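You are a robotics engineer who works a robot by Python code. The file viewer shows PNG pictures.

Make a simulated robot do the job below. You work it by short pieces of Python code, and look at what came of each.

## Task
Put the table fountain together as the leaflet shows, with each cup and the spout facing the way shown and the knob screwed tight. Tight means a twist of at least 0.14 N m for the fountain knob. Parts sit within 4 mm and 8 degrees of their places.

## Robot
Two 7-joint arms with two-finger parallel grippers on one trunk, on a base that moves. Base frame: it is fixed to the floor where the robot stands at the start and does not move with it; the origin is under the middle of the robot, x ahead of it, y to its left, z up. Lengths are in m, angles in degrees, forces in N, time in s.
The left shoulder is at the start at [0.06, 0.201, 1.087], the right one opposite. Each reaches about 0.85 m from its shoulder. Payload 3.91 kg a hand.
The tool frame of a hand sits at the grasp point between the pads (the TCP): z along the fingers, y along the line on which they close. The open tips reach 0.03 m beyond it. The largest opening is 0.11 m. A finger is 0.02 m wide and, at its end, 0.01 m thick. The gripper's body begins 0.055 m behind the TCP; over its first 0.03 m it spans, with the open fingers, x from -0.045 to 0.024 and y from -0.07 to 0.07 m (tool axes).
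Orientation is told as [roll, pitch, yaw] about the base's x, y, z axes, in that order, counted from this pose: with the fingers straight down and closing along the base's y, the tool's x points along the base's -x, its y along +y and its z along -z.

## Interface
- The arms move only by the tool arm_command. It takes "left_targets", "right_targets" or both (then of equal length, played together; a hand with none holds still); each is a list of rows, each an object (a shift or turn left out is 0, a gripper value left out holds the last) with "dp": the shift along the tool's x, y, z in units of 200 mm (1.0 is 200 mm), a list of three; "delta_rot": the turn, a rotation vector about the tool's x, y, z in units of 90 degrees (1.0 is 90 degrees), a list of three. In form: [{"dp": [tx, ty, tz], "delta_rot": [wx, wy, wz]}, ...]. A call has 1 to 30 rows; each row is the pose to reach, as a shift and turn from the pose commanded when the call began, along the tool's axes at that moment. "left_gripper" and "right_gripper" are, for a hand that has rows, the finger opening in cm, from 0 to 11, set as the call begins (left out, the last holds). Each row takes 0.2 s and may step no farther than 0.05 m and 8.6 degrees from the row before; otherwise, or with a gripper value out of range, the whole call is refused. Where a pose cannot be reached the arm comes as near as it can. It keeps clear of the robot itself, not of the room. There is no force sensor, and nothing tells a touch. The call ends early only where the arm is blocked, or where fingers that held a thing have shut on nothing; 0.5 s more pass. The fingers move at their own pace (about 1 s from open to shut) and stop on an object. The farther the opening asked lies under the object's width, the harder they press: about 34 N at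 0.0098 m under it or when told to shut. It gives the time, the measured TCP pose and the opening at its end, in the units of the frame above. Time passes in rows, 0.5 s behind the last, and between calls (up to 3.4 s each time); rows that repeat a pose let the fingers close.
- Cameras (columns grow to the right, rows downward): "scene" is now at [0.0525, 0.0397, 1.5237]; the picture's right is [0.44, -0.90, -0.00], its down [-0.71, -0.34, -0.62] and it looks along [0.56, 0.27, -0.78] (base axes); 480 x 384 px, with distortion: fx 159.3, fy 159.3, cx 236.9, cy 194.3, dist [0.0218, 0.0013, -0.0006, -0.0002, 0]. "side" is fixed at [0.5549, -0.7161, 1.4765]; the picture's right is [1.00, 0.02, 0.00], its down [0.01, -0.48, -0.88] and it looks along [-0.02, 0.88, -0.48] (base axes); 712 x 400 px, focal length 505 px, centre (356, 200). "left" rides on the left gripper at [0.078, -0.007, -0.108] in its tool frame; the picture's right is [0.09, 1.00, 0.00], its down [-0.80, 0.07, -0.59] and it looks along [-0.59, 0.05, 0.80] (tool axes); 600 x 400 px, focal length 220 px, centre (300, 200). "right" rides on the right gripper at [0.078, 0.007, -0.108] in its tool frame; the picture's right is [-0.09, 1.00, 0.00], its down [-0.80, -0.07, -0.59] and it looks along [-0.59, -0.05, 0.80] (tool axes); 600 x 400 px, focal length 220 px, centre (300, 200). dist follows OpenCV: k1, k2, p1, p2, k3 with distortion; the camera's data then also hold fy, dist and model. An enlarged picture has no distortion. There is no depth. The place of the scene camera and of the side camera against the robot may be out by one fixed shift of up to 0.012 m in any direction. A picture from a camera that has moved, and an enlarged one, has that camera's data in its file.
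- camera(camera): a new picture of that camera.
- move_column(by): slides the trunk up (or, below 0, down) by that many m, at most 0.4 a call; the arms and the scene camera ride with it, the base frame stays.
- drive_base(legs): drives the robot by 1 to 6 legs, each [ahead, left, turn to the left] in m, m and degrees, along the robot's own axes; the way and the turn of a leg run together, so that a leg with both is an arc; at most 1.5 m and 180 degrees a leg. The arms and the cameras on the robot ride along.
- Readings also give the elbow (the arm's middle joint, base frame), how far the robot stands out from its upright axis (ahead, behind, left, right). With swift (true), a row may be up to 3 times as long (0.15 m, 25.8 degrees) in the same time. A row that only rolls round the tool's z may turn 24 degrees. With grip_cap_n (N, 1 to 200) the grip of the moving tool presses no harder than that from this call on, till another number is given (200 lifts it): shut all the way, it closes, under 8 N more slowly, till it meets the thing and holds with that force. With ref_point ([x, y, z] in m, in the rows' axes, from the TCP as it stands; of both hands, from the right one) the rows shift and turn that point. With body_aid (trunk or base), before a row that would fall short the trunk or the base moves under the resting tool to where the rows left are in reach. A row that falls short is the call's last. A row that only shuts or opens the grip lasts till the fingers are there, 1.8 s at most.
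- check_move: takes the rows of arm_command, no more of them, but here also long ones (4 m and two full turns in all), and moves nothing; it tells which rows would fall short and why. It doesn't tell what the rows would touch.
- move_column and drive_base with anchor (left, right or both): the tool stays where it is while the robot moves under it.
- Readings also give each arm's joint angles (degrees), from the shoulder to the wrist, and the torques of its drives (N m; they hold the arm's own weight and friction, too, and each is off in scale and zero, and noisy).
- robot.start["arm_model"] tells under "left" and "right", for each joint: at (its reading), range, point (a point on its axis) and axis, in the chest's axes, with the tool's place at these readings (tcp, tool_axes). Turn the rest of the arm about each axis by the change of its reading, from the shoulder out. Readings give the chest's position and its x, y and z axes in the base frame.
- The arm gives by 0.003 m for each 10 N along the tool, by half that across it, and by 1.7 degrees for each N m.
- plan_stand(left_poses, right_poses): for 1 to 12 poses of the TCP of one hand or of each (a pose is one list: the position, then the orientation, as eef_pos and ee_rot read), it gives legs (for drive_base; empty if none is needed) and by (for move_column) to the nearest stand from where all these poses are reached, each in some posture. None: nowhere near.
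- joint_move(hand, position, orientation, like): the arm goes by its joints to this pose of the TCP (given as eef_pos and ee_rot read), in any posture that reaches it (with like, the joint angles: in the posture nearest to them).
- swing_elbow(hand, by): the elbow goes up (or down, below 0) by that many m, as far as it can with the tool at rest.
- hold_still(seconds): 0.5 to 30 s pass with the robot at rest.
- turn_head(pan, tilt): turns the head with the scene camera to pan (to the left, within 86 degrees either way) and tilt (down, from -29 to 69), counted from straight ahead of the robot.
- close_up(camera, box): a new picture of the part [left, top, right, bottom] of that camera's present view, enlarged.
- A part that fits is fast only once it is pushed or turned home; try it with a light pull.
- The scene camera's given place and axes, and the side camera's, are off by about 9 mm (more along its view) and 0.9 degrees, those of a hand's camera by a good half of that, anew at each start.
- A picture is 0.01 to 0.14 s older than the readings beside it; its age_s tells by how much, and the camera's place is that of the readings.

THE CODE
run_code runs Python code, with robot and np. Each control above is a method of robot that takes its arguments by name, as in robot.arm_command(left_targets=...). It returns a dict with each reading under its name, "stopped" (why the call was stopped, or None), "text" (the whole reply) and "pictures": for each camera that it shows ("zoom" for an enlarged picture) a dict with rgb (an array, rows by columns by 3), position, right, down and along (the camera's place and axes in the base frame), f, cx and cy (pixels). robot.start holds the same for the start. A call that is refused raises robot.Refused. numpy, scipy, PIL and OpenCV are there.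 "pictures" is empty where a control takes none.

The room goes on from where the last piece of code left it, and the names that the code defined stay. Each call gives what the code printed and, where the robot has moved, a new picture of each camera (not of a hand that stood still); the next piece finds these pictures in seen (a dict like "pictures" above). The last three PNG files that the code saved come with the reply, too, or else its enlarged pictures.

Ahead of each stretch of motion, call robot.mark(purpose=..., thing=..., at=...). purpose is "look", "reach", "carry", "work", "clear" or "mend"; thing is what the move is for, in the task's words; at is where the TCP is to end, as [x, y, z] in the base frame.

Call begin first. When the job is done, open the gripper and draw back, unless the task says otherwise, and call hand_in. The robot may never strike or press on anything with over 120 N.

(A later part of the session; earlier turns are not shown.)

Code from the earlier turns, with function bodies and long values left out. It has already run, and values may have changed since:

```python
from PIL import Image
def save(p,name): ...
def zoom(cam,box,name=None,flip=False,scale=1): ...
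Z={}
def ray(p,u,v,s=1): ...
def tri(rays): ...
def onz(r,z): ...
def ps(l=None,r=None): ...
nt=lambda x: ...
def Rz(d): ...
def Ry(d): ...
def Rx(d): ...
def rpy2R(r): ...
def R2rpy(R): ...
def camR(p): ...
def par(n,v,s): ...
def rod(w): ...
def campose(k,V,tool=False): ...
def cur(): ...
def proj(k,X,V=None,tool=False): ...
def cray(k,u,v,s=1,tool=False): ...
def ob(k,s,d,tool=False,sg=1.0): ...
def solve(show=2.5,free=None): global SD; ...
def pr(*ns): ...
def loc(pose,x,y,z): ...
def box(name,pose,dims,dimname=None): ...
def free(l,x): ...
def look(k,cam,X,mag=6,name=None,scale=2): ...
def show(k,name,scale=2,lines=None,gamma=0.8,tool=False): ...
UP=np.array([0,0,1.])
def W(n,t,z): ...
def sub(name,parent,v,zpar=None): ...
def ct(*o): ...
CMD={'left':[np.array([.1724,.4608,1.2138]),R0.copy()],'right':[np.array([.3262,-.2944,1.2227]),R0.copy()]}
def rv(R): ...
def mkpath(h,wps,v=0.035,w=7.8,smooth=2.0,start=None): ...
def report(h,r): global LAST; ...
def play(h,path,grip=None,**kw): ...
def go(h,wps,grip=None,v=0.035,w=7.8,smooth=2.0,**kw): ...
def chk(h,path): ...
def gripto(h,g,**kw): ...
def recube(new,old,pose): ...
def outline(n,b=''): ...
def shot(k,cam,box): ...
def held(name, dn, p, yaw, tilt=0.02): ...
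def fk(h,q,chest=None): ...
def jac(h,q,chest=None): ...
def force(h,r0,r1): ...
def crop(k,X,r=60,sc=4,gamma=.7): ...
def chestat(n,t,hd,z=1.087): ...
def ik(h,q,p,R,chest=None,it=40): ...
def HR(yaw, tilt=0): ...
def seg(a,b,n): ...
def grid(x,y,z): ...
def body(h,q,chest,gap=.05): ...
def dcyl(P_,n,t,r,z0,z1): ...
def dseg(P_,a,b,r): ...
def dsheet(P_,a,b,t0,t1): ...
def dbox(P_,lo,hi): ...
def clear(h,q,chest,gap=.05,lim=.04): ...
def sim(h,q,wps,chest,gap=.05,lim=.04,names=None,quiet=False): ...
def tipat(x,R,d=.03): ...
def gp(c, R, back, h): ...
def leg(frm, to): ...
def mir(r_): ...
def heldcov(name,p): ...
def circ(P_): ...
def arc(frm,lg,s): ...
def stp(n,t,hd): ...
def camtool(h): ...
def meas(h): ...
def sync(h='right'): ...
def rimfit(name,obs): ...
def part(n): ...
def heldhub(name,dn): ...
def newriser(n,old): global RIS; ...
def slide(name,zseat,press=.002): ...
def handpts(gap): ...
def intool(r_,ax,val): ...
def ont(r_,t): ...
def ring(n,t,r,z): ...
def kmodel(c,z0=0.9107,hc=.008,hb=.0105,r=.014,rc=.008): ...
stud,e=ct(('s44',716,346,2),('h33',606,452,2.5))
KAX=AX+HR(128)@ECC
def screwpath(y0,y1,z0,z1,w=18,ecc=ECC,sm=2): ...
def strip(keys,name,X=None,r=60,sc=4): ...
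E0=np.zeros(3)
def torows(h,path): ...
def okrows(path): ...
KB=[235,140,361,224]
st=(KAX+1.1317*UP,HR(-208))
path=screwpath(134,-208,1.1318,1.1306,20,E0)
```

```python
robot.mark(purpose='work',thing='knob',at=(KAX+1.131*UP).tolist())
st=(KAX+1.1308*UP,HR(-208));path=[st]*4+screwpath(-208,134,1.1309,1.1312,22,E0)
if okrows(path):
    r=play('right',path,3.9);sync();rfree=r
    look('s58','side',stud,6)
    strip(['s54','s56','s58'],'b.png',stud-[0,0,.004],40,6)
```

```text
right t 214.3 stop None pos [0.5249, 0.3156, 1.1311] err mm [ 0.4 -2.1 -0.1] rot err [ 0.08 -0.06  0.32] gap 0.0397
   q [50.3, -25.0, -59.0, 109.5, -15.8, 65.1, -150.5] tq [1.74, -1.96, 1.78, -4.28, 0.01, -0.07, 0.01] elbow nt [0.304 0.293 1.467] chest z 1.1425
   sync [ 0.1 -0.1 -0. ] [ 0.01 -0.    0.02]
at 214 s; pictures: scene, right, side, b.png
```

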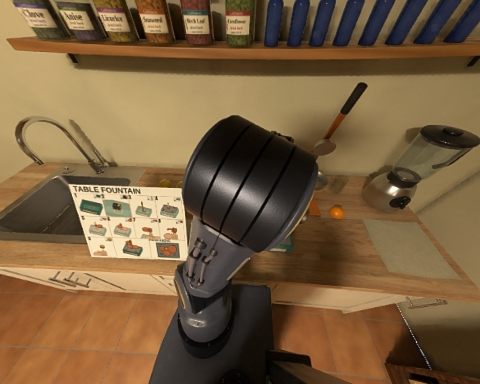

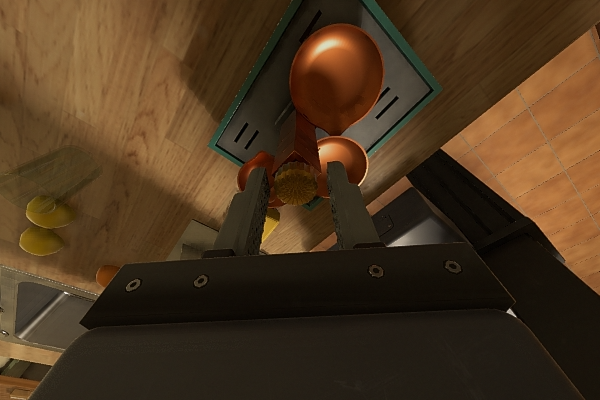

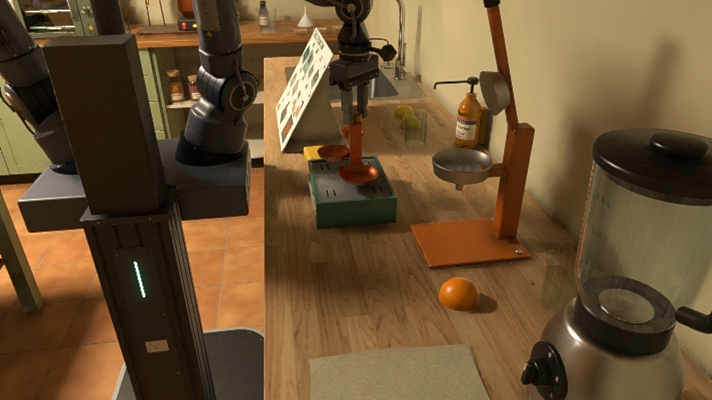

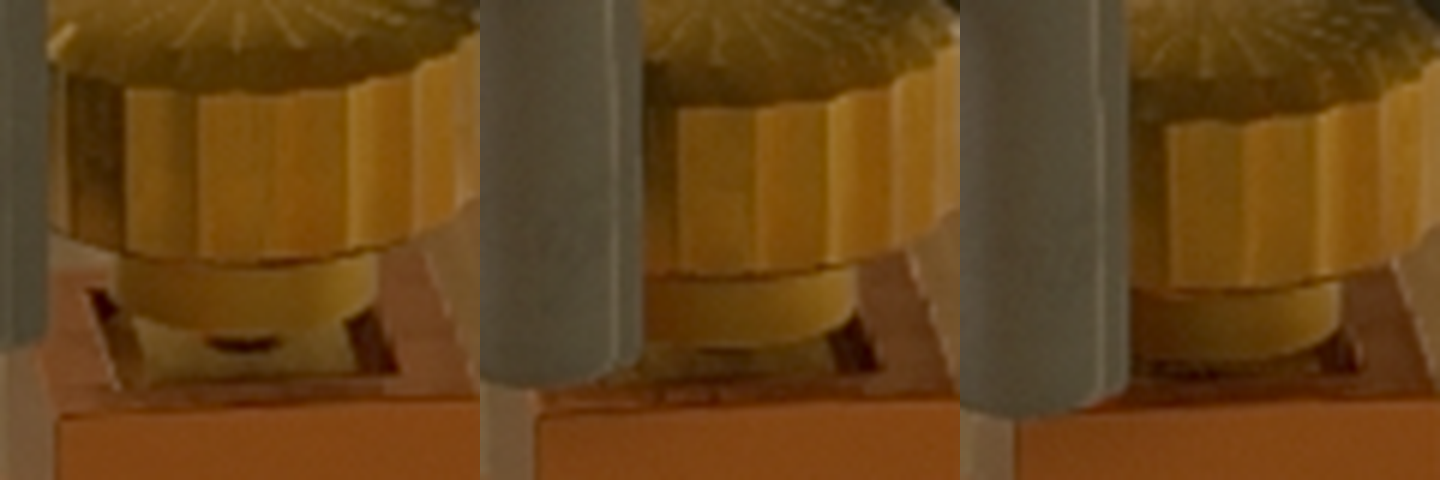

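```python
robot.mark(purpose='work',thing='knob',at=(KAX+1.130*UP).tolist())
look('s59','side',W(.574,.2145,1.02),3)
path=screwpath(134,-20,1.1309,1.1301,18,E0)
r=gripto('right',0,grip_cap_n=6);shot('r47','right',KB)
r=play('right',path);print(nt(meas('right')[0]));shot('r48','right',KB)
look('s60','side',W(.574,.2145,1.02),3)
def pair(keys,name): Image.fromarray(np.hstack([(255*(Z[k]['rgb']/255.)**.7).astype(np.uint8) for k in keys])).save(name)
pair(('r47','r48'),'a.png');pair(('s59','s60'),'b.png')
```

```text
right t 215.6 stop None pos [0.525, 0.316, 1.1311] err mm [ 0.4 -1.5 -0.1] rot err [ 0.07 -0.06  0.3 ] gap 0.0278
   q [50.3, -25.0, -58.9, 109.5, -15.8, 65.1, -150.5] tq [1.93, -1.34, 1.47, -5.03, -0.02, -0.06, 0.04] elbow nt [0.304 0.293 1.467] chest z 1.1424
right t 218.2 stop None pos [0.5248, 0.318, 1.1292] err mm [ 0.3  0.3 -0.9] rot err [-0.1   0.02  0.02] gap 0.0273
   q [85.5, -12.0, -38.4, 109.7, 4.2, 63.1, -15.9] tq [1.57, -9.26, -0.31, -4.17, 0.11, 0.06, 0.2] elbow nt [0.347 0.381 1.476] chest z 1.1424
[0.5747 0.2154 1.1296]
at 218 s; pictures: scene, right, side, a.png, b.png
```

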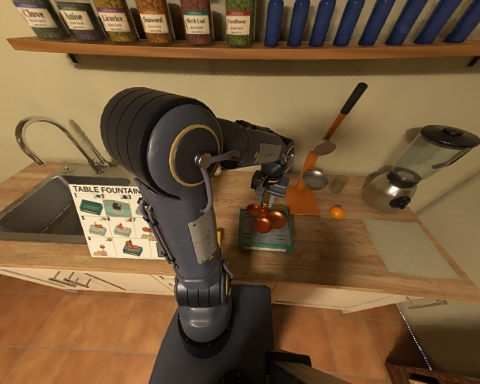

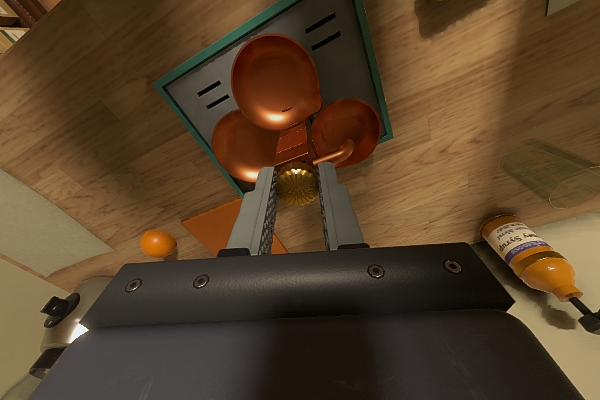

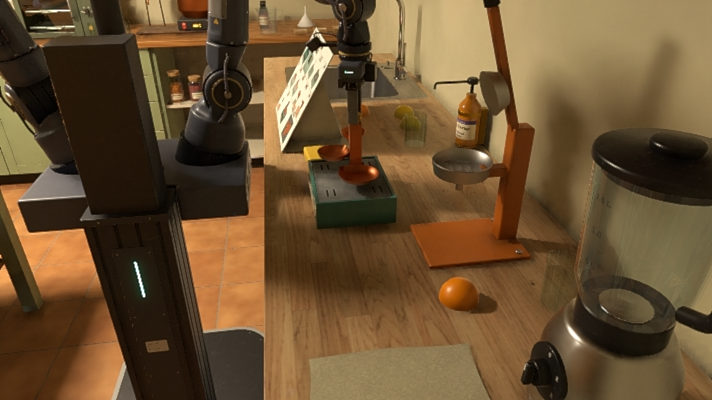

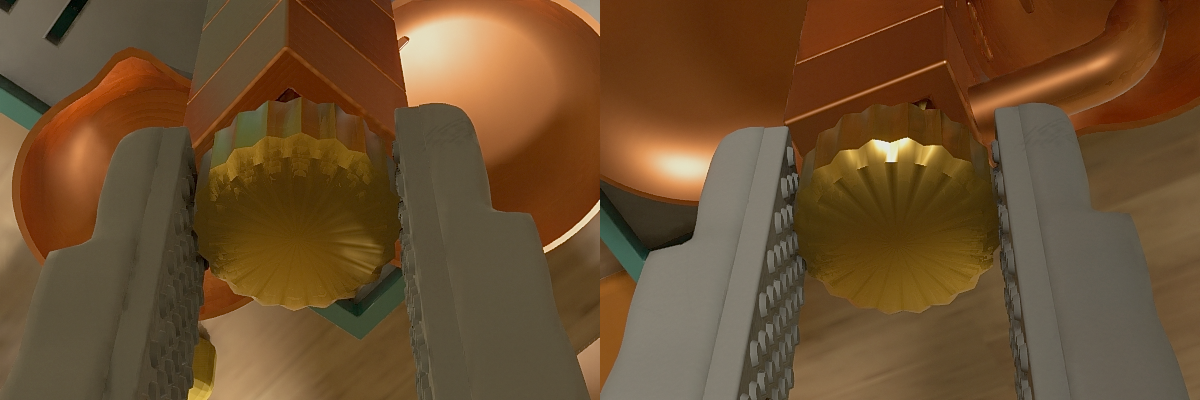

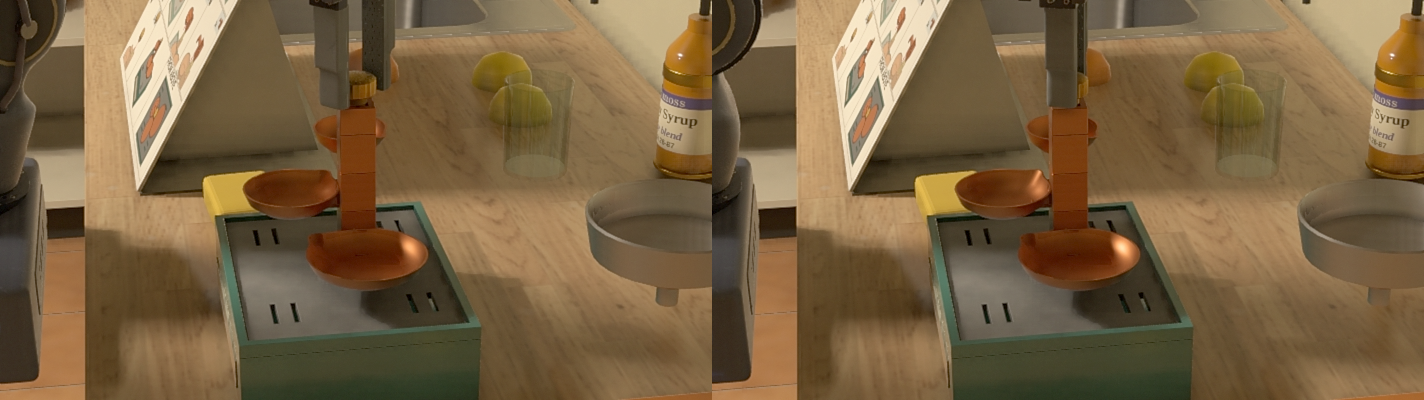

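```python
def tq(n=8):
    a=np.array([robot.camera(camera='side').get('right_joint torques',[np.nan]*7) for i in range(n)]);print(a[:,6],a.mean(0).round(2));return a
a=tq()
def ribphase(k):
    im=Z[k]['rgb'];return np.array(Image.fromarray((255*(im/255.)**.55).astype(np.uint8)).crop((180,85,420,325)).resize((720,720),Image.LANCZOS))
Image.fromarray(np.hstack([ribphase(k) for k in('r47','r48')])).save('a.png')
look('s61','side',stud,6);strip(['s57','s58','s61'],'b.png')
```

```text
[nan nan nan nan nan nan nan nan] [nan nan nan nan nan nan nan]
at 218 s; pictures: a.png, b.png
```

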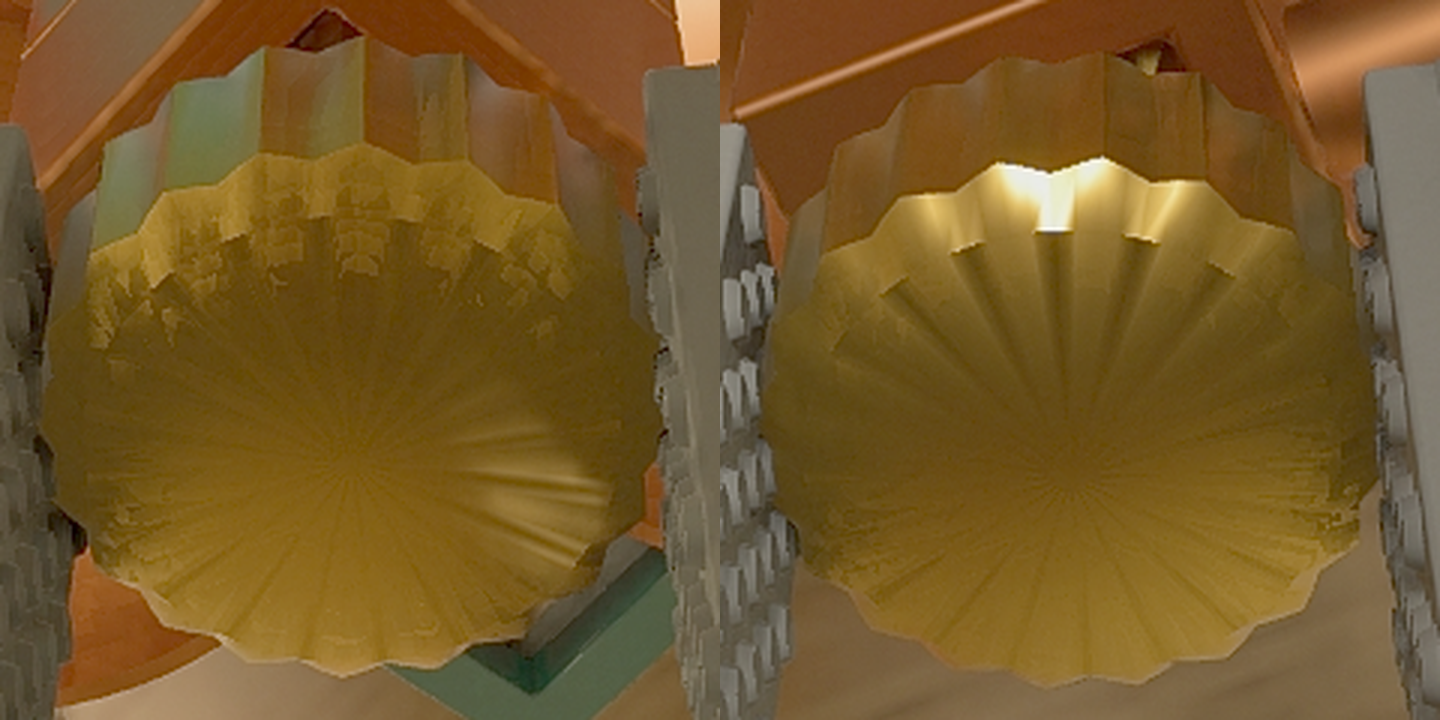

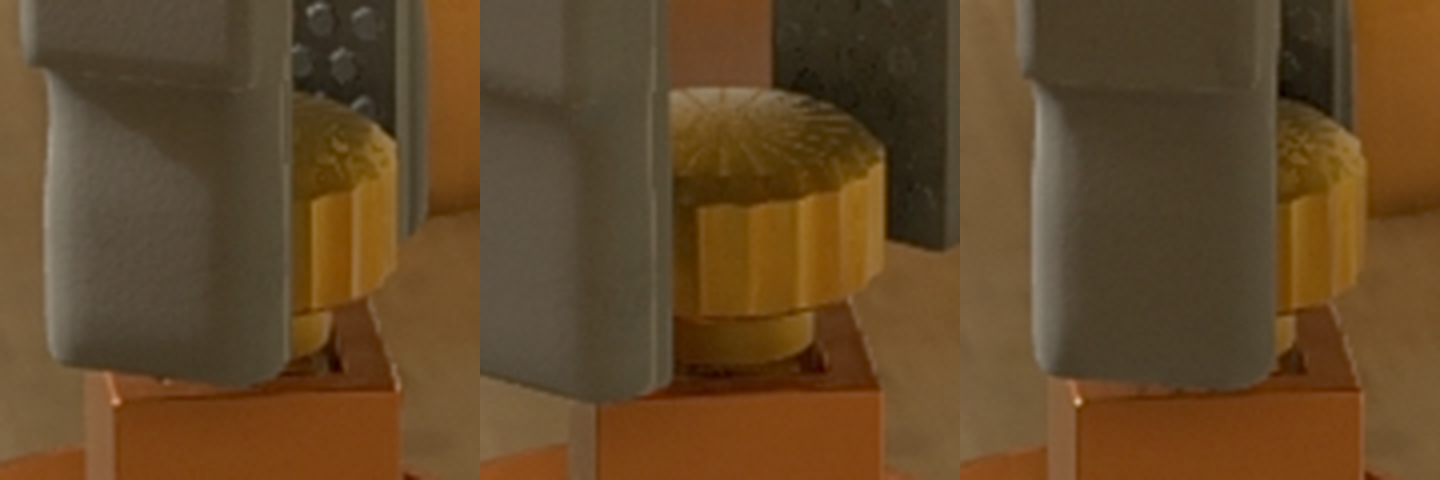

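```python
robot.mark(purpose='work',thing='knob',at=(KAX+1.130*UP).tolist())
path=screwpath(-20,-33,1.1300,1.1298,3,E0,1)
r=play('right',[tuple(CMD['right'])]*2+path,0,grip_cap_n=10);shot('r49','right',KB)
look('s62','side',W(.574,.2145,1.02),3)
Image.fromarray(np.hstack([ribphase(k) for k in('r48','r49')])).save('a.png');pair(('s60','s62'),'b.png')
look('s63','side',stud,6);strip(['s58','s61','s63'],'c.png')
```

```text
right t 220.1 stop None pos [0.5249, 0.3181, 1.129] err mm [ 0.4  0.4 -0.8] rot err [0.   0.   0.32] gap 0.0278
   q [87.4, -11.6, -37.0, 109.7, 4.9, 63.1, -3.9] tq [1.87, -9.03, -0.26, -4.72, 0.08, 0.02, 0.11] elbow nt [0.35  0.383 1.476] chest z 1.1424
at 220 s; pictures: scene, right, side, a.png, b.png, c.png
```

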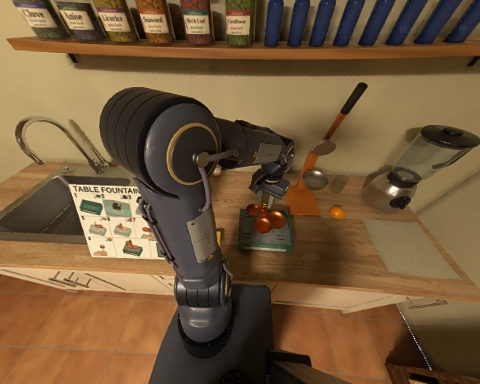

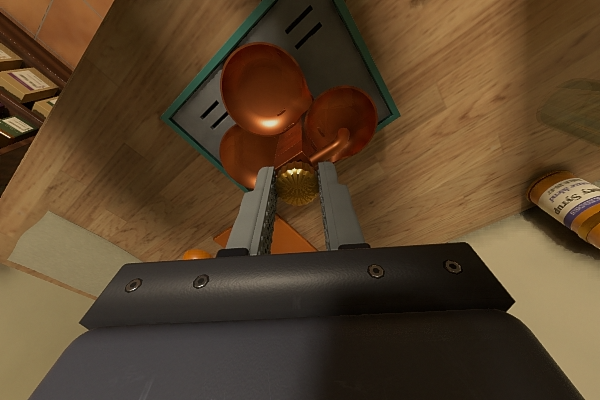

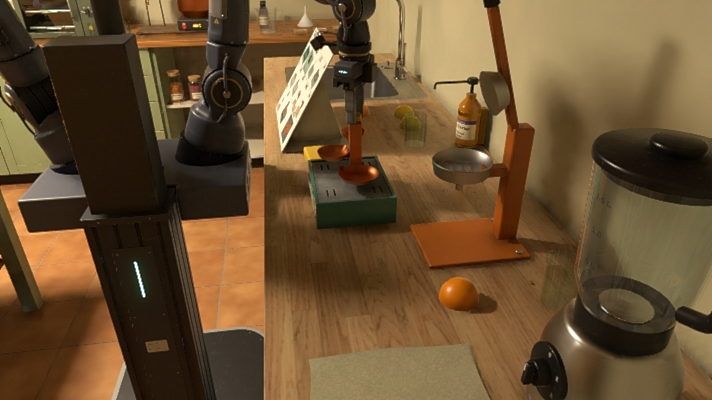

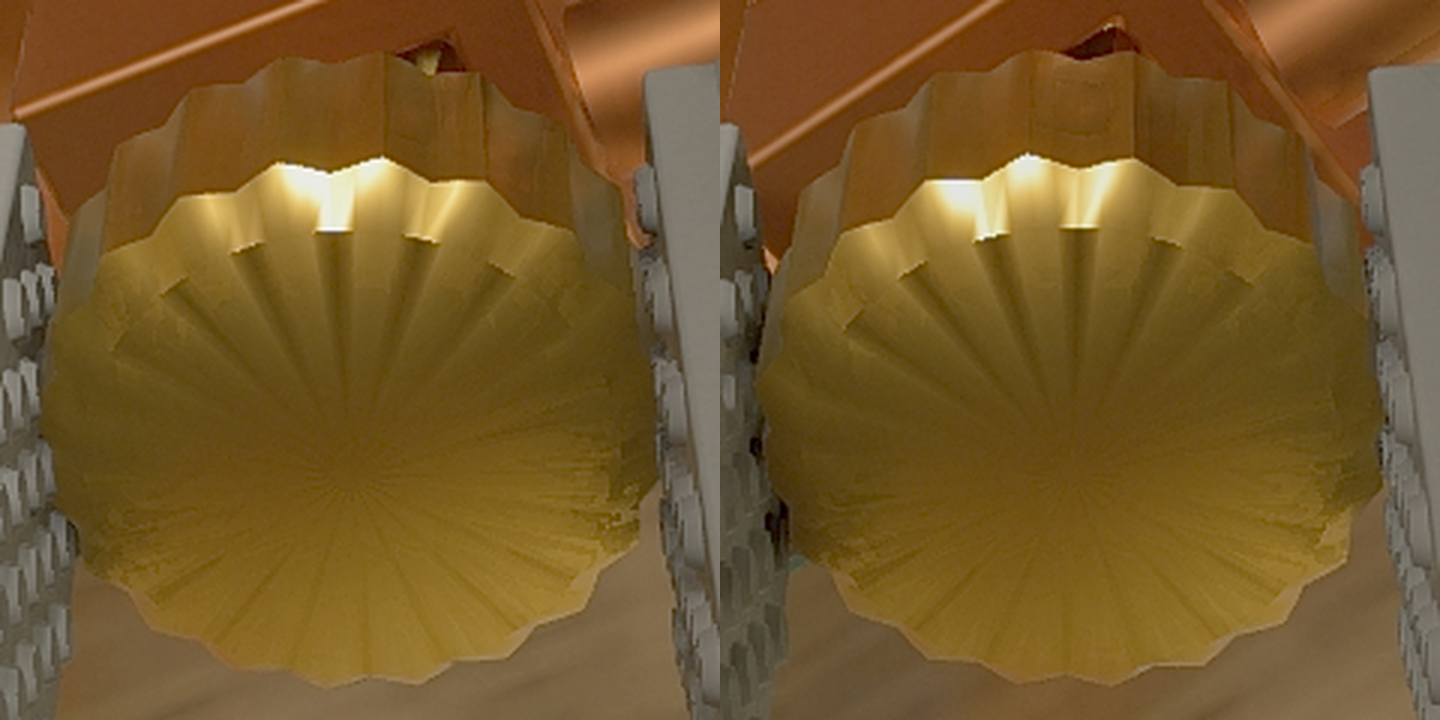

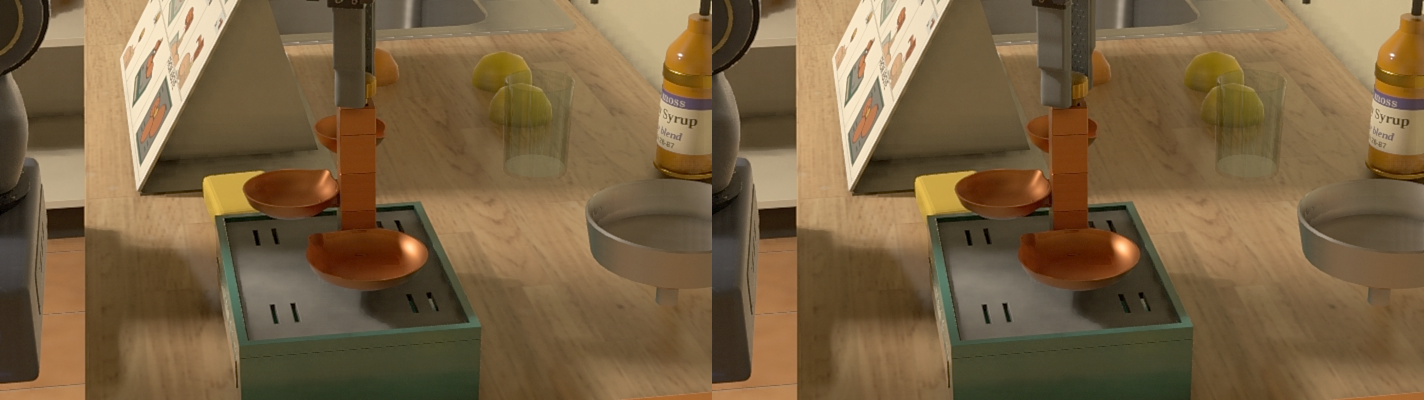

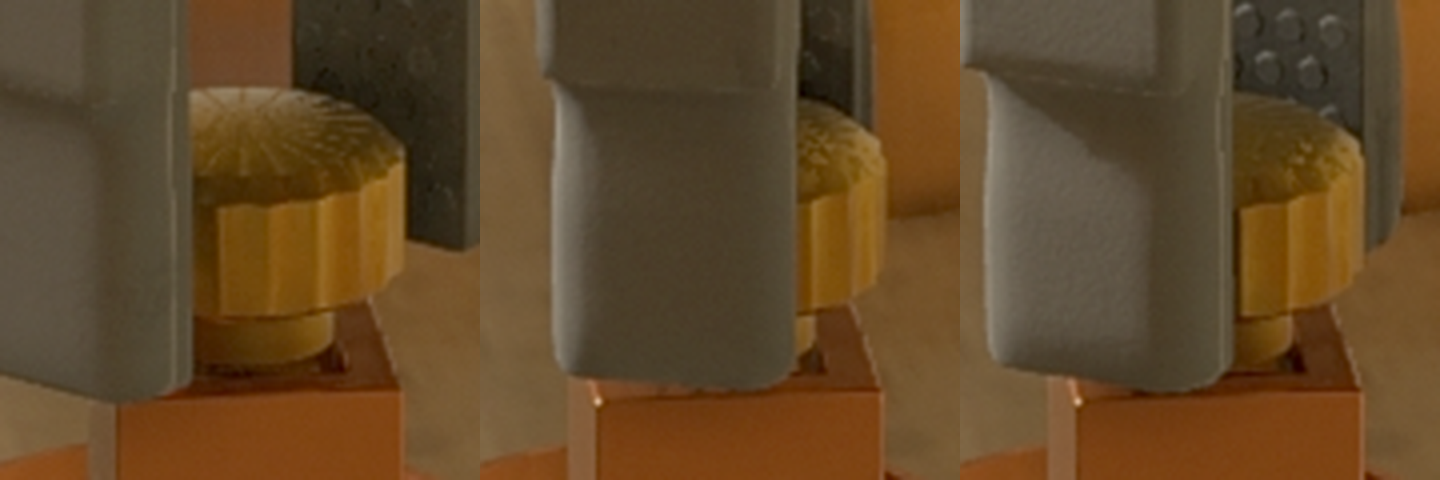

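```python
robot.mark(purpose='work',thing='knob',at=(KAX+1.1297*UP).tolist())
r=gripto('right',0,grip_cap_n=16)
path=screwpath(-33,-42,1.1298,1.1296,3,E0,1)
r=play('right',path);shot('r50','right',KB)
look('s64','side',W(.574,.2145,1.02),3)
Image.fromarray(np.hstack([ribphase(k) for k in('r49','r50')])).save('a.png');pair(('s62','s64'),'b.png')
look('s65','side',stud,6);strip(['s58','s63','s65'],'c.png')
```

```text
right t 220.7 stop None pos [0.5251, 0.3181, 1.129] err mm [ 0.6  0.4 -0.8] rot err [ 0.    0.   -0.08] gap 0.0276
   q [87.4, -11.6, -36.9, 109.7, 4.9, 63.1, -3.5] tq [1.07, -9.16, -0.49, -4.55, 0.01, 0.02, 0.02] elbow nt [0.35  0.383 1.476] chest z 1.1424
right t 221.8 stop None pos [0.525, 0.3178, 1.1289] err mm [ 0.5  0.1 -0.7] rot err [0.   0.   0.22] gap 0.0271
   q [88.6, -11.3, -36.1, 109.6, 5.4, 63.3, 4.7] tq [1.51, -9.44, -0.42, -4.91, -0.08, 0.01, 0.15] elbow nt [0.356 0.38  1.476] chest z 1.1424
at 222 s; pictures: scene, right, side, a.png, b.png, c.png
```

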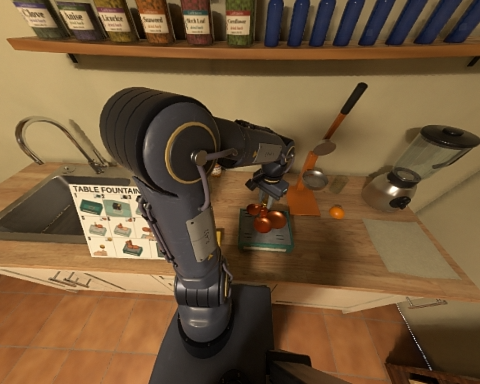

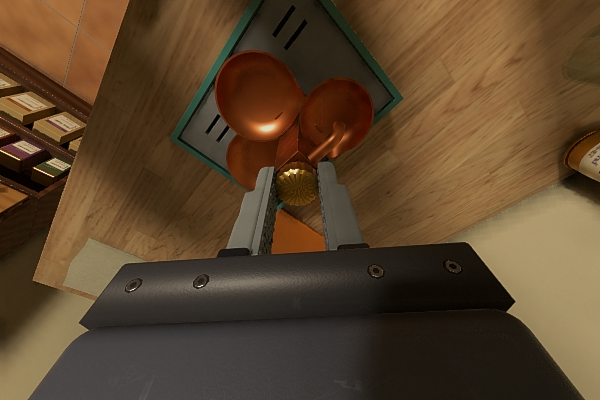

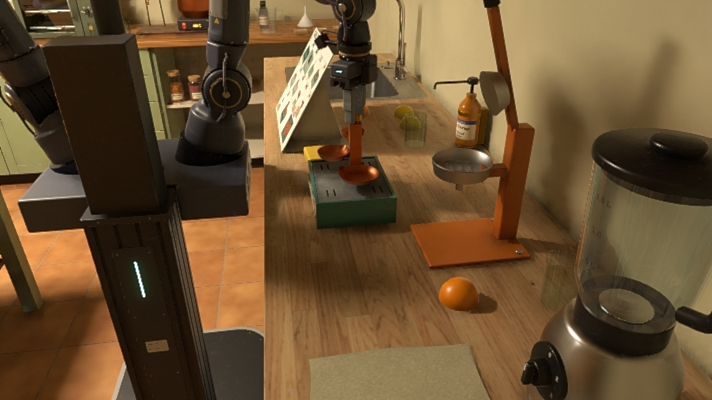

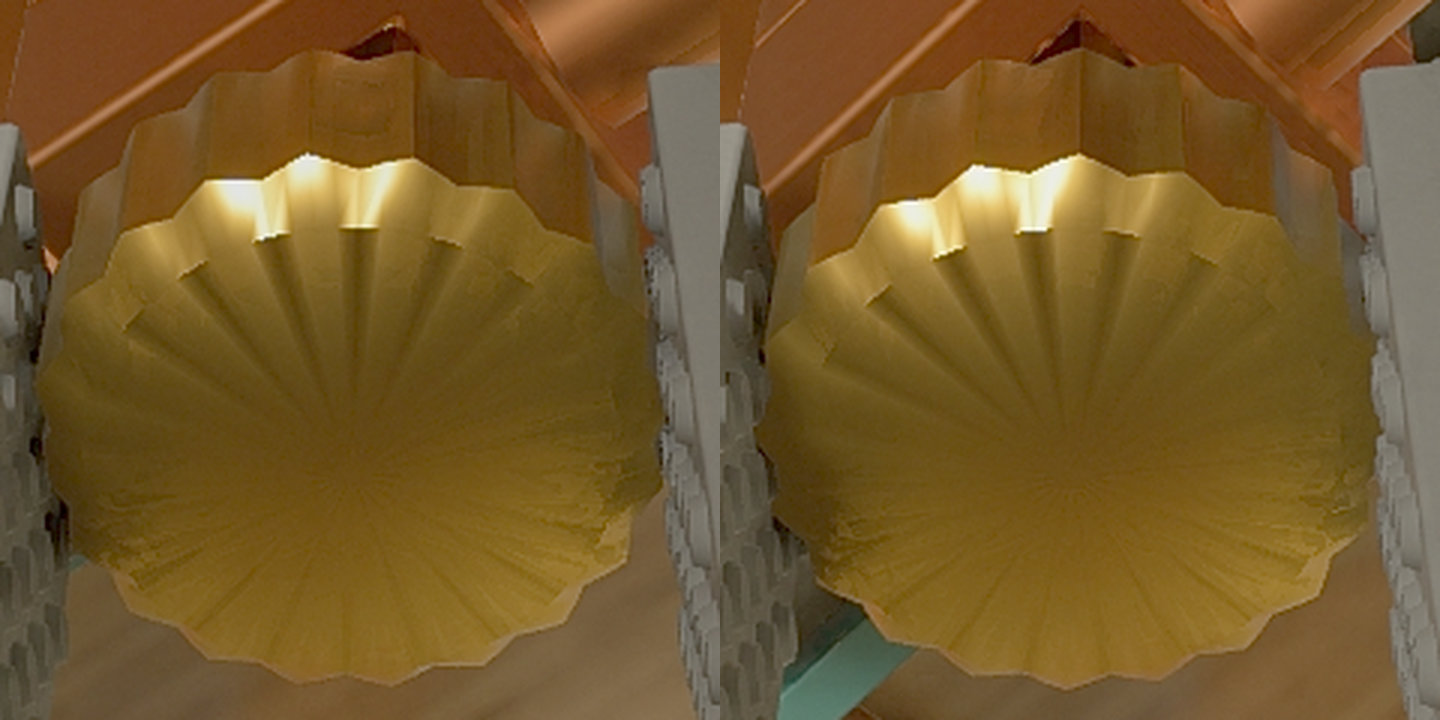

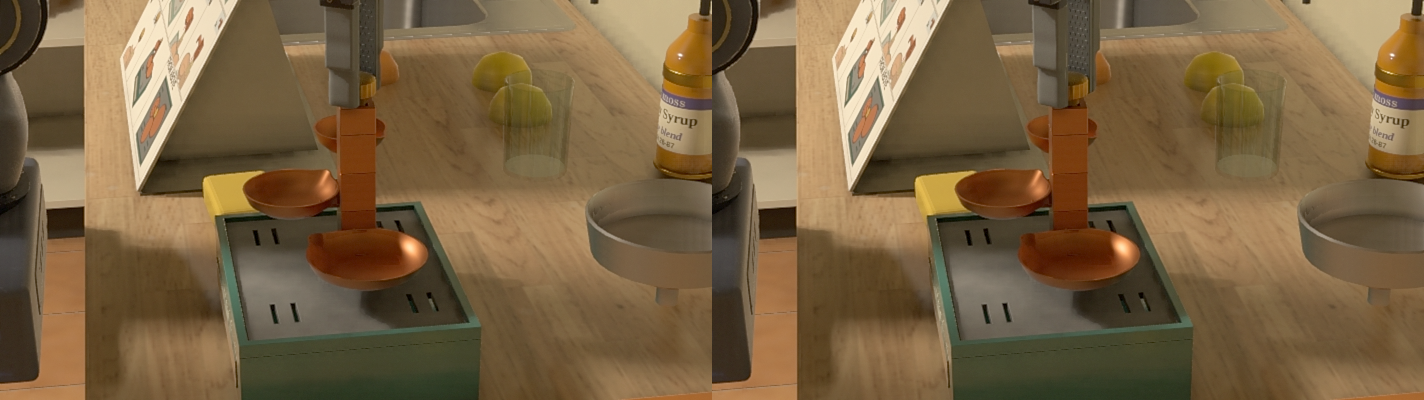

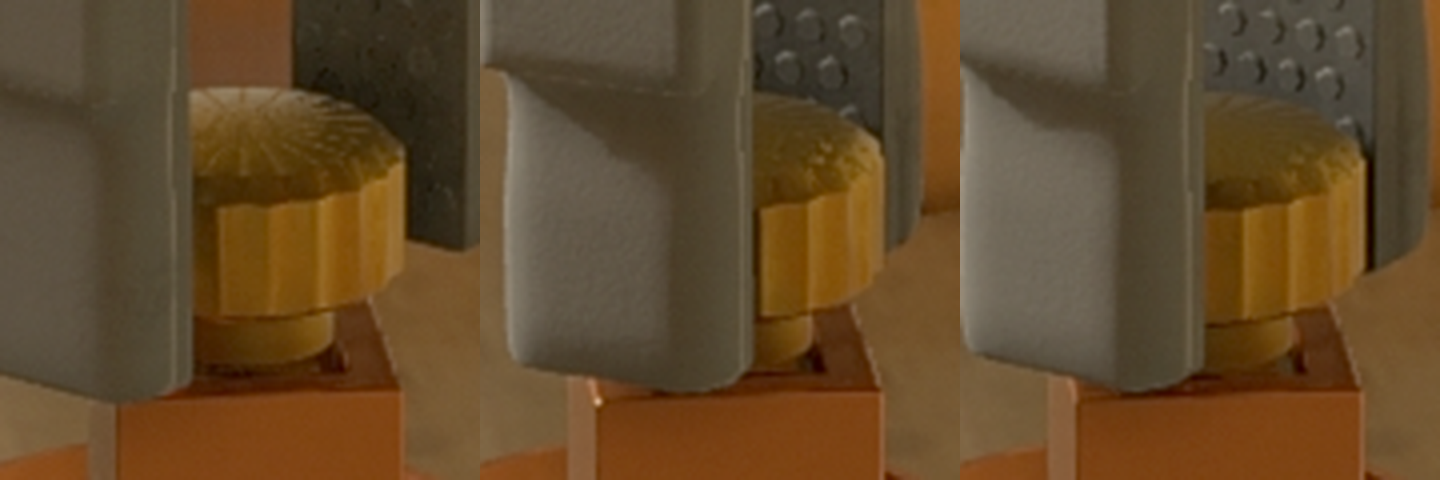

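```python
robot.mark(purpose='work',thing='knob',at=(KAX+1.1296*UP).tolist())
r=play('right',[(KAX+1.1296*UP,HR(y)) for y in(-42.7,-43.4,-44.1)]);shot('r51','right',KB)
Image.fromarray(np.hstack([ribphase(k) for k in('r50','r51')])).save('a.png')
print(r['text'])
```

```text
right t 222.7 stop None pos [0.5253, 0.3179, 1.1289] err mm [ 0.8  0.2 -0.7] rot err [-0.06  0.28  0.02] gap 0.0267
   q [88.9, -11.2, -35.8, 109.5, 5.4, 63.3, 7.1] tq [1.68, -9.14, -0.46, -4.39, 0.07, 0.0, 0.04] elbow nt [0.352 0.382 1.475] chest z 1.1424
clock: 222.7
left_eef_pos: [-0.4037, 0.5306, 1.2553]
left_ee_rot: [0.1, 0.1, 111.1]
left_finger_gap: 0.0751
left_joint angles: [36.4, -15.4, 11.6, 97.5, -15.1, 88.9, -15.1]
left_joint torques: [-0.9, -5.34, 2.34, -6.43, 0.01, 0.1, 0.05]
left_elbow: [-0.2187, 0.2778, 1.4652]
right_eef_pos: [0.5253, 0.3179, 1.1289]
right_ee_rot: [-0.2, 0.2, -33.4]
right_finger_gap: 0.0267
right_joint angles: [88.9, -11.2, -35.8, 109.5, 5.4, 63.3, 7.1]
right_joint torques: [1.68, -9.14, -0.46, -4.39, 0.07, 0.0, 0.04]
right_elbow: [0.2752, 0.441, 1.4752]
right joints allow a turn about the tool's z of: [170.0, -250.0]
trunk travel left (down, up): [-0.586, 0.004]
robot x, y, heading: [0.0382, 0.3381, 100.3]
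stands out: [0.318, 0.287, 0.459, 0.532]
chest position: [0.0379, 0.3377, 1.1424]
chest axes: [[-0.1817, 0.9834, 0.0], [-0.9834, -0.1817, 0.0001], [0.0001, 0.0, 1.0]]
head pan, tilt: [-86.0, 48.0]
at 223 s; pictures: scene, side, a.png
```

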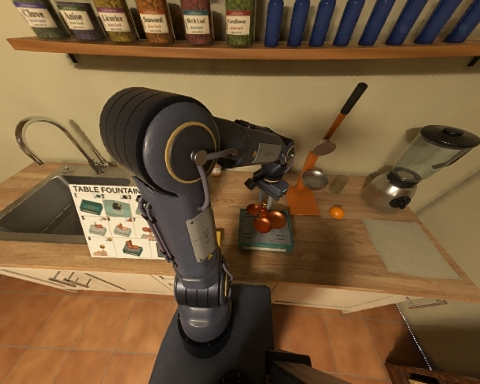

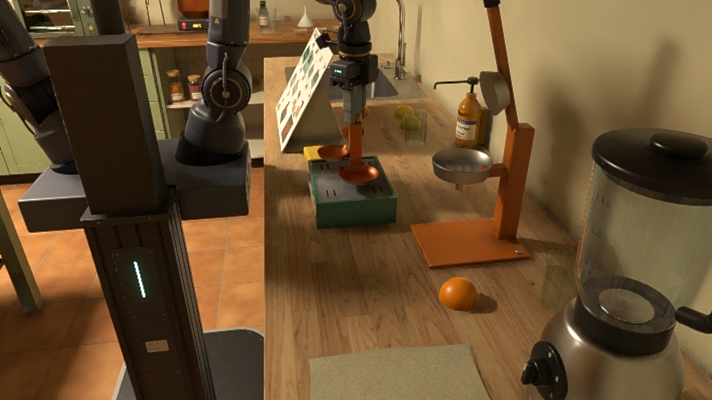

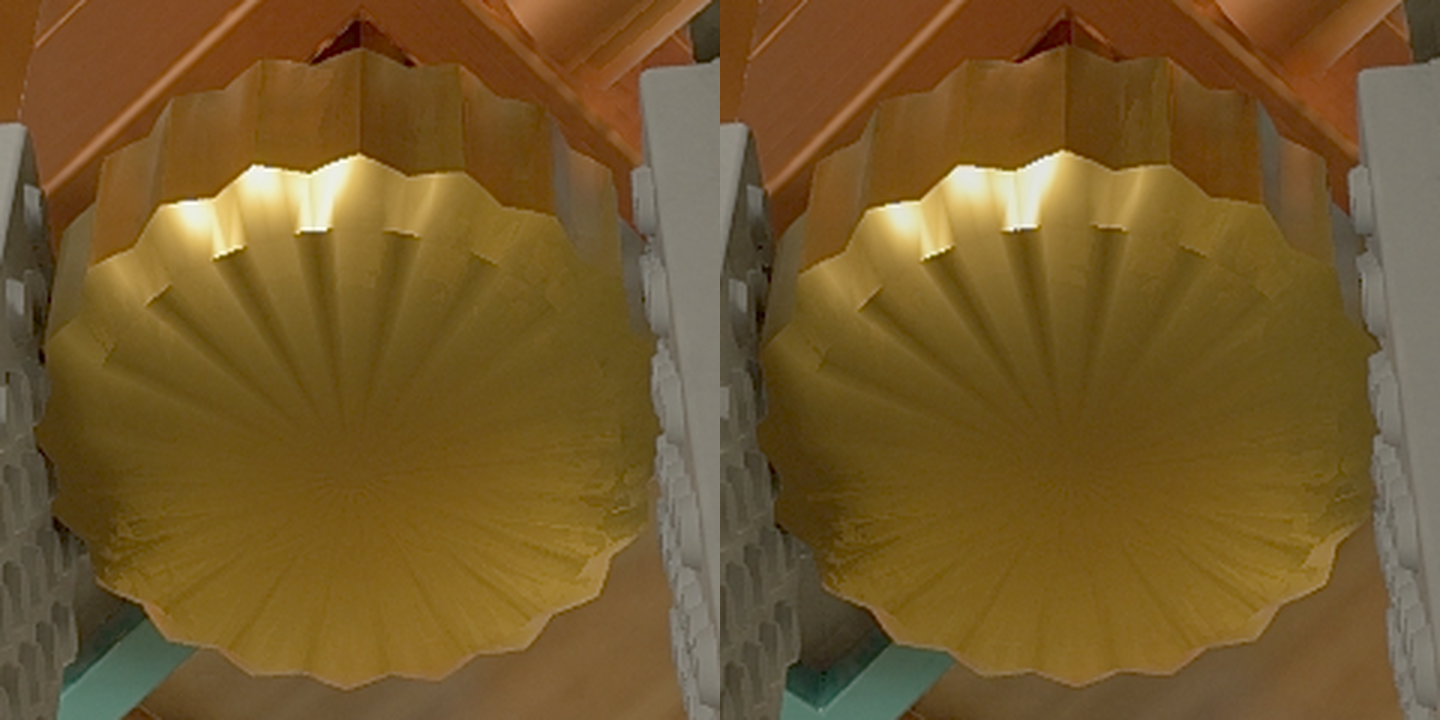

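```python
robot.mark(purpose='work',thing='knob',at=(KAX+1.1294*UP).tolist())
r=play('right',[tuple(CMD['right'])]*4+[(KAX+1.1294*UP,HR(-60.1))],0,grip_cap_n=24);shot('r52','right',KB)
look('s66','side',W(.574,.2145,1.02),3)
Image.fromarray(np.hstack([ribphase(k) for k in('r51','r52')])).save('a.png');pair(('s64','s66'),'b.png')
look('s67','side',stud,6);strip(['s63','s65','s67'],'c.png')
```

```text
right t 224.0 stop None pos [0.5253, 0.318, 1.1288] err mm [ 0.8  0.3 -0.6] rot err [-0.09 -0.21  0.42] gap 0.0266
   q [91.0, -11.1, -34.2, 109.8, 6.1, 62.9, 22.0] tq [1.5, -10.31, -0.52, -4.4, 0.39, -0.09, 0.29] elbow nt [0.35  0.383 1.477] chest z 1.1424
at 224 s; pictures: scene, right, side, a.png, b.png, c.png
```

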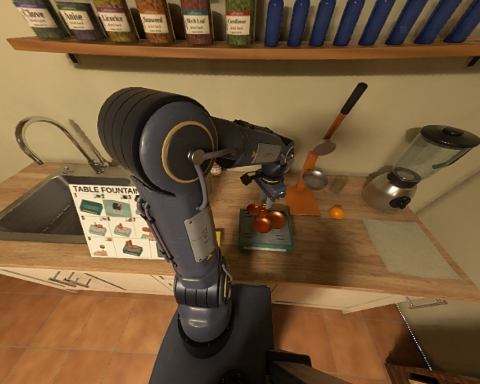

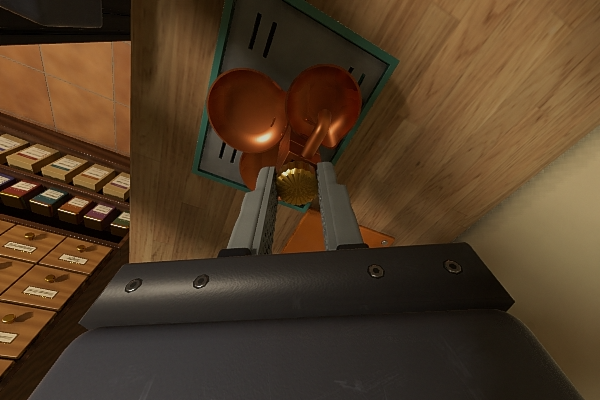

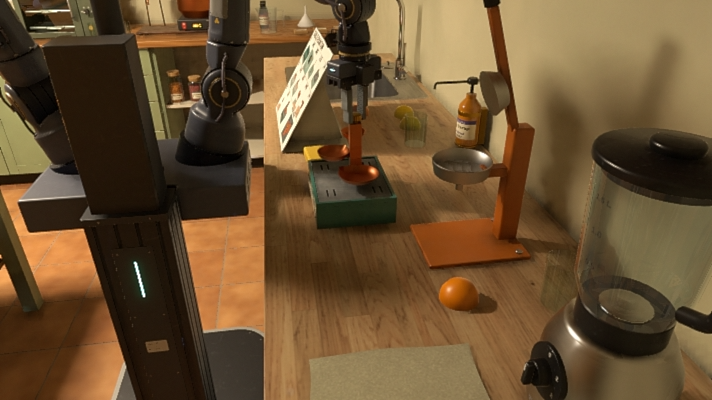

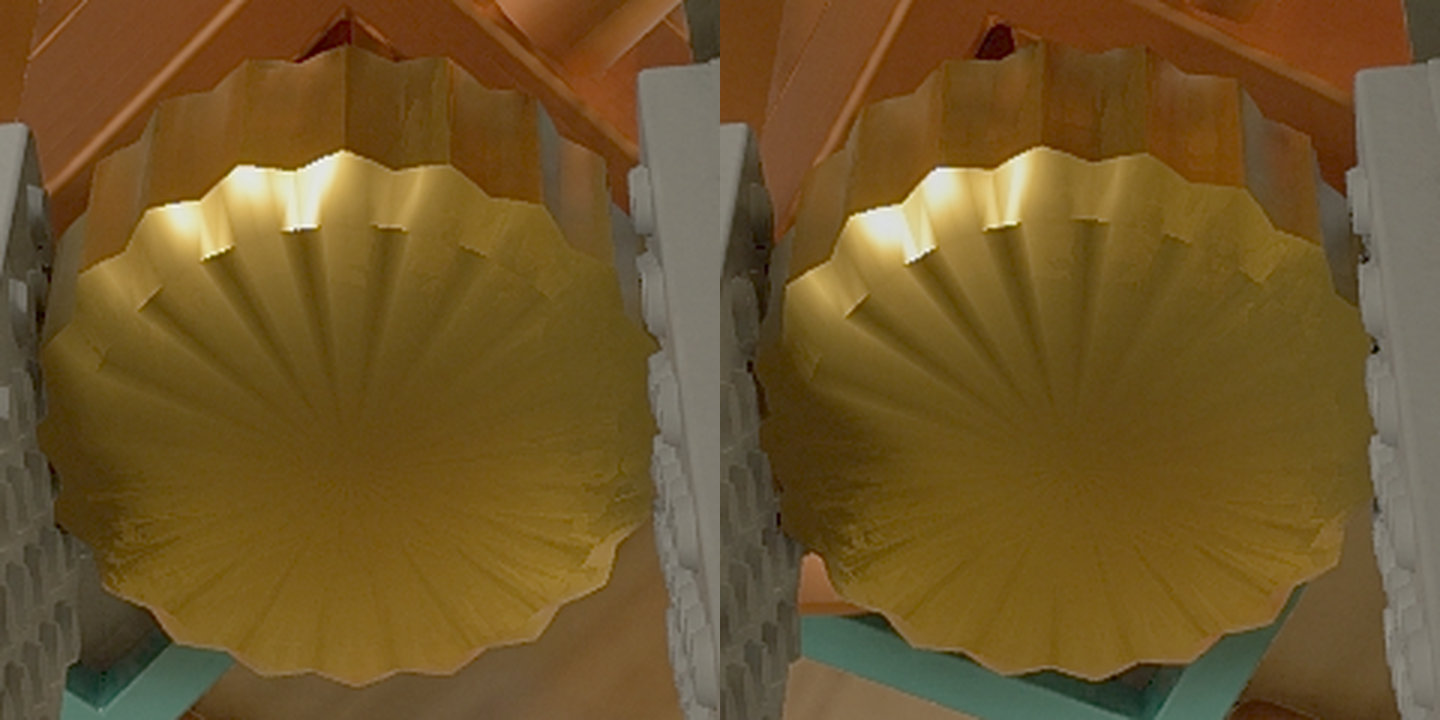

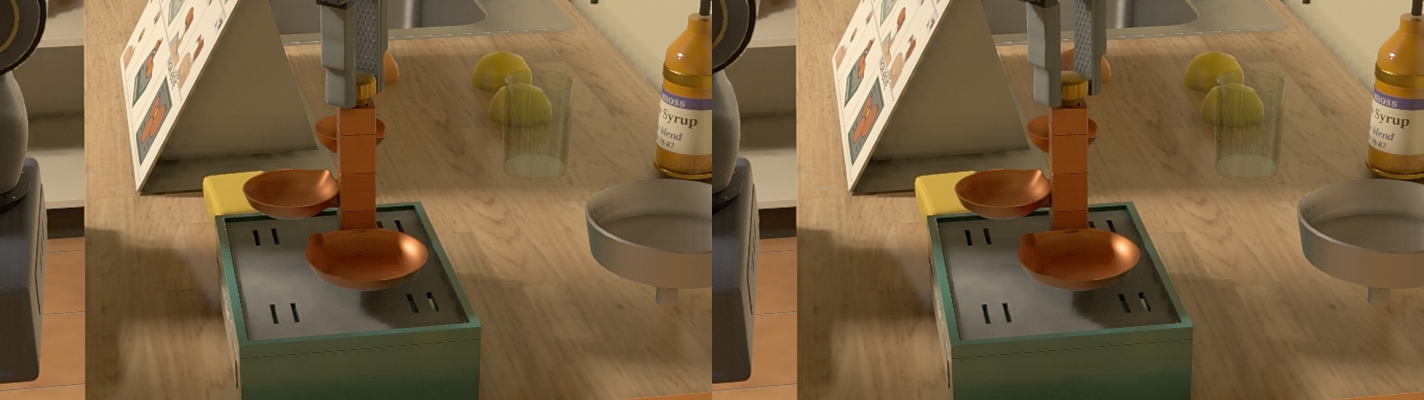

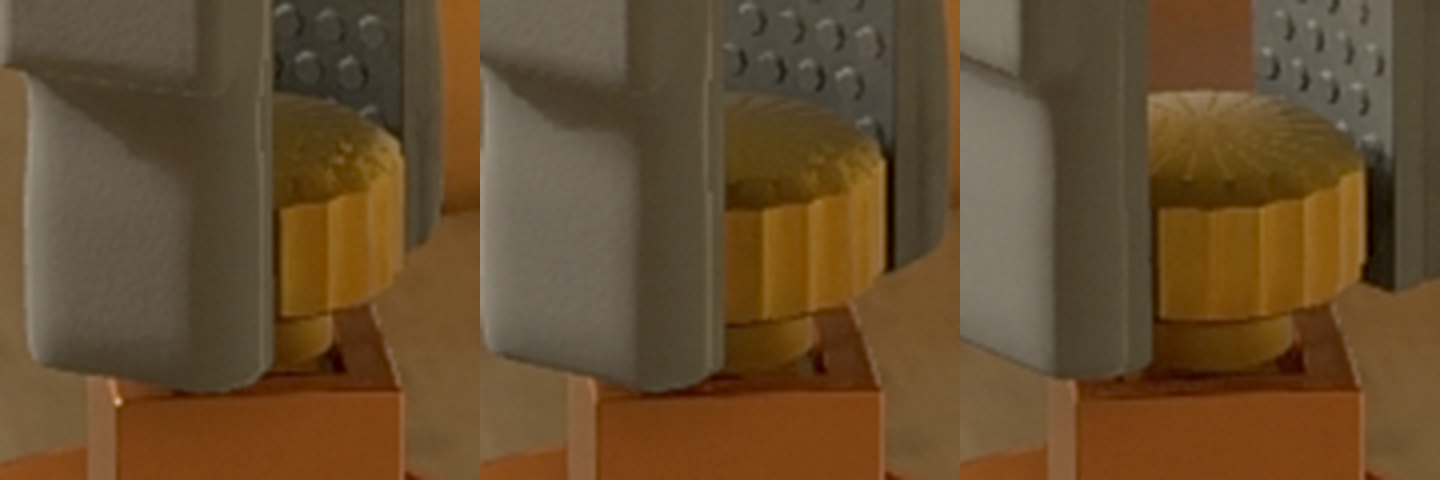

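```python
r=robot.hold_still(seconds=0.5);report('right',r);shot('r53','right',KB)
Image.fromarray(np.hstack([ribphase(k) for k in('r52','r53')])).save('a.png')
look('s68','side',stud,6);strip(['s58','s65','s68'],'c.png',stud-[0,0,.004],40,6)
```

```text
right t 224.5 stop None pos [0.5253, 0.3179, 1.1288] err mm [ 0.8  0.2 -0.6] rot err [ 0.05 -0.22  0.32] gap 0.0263
   q [91.0, -11.2, -34.2, 109.8, 6.1, 62.9, 22.0] tq [1.3, -10.53, -0.78, -4.54, 0.23, -0.02, 0.16] elbow nt [0.35  0.383 1.477] chest z 1.1424
at 225 s; pictures: scene, side, a.png, c.png
```

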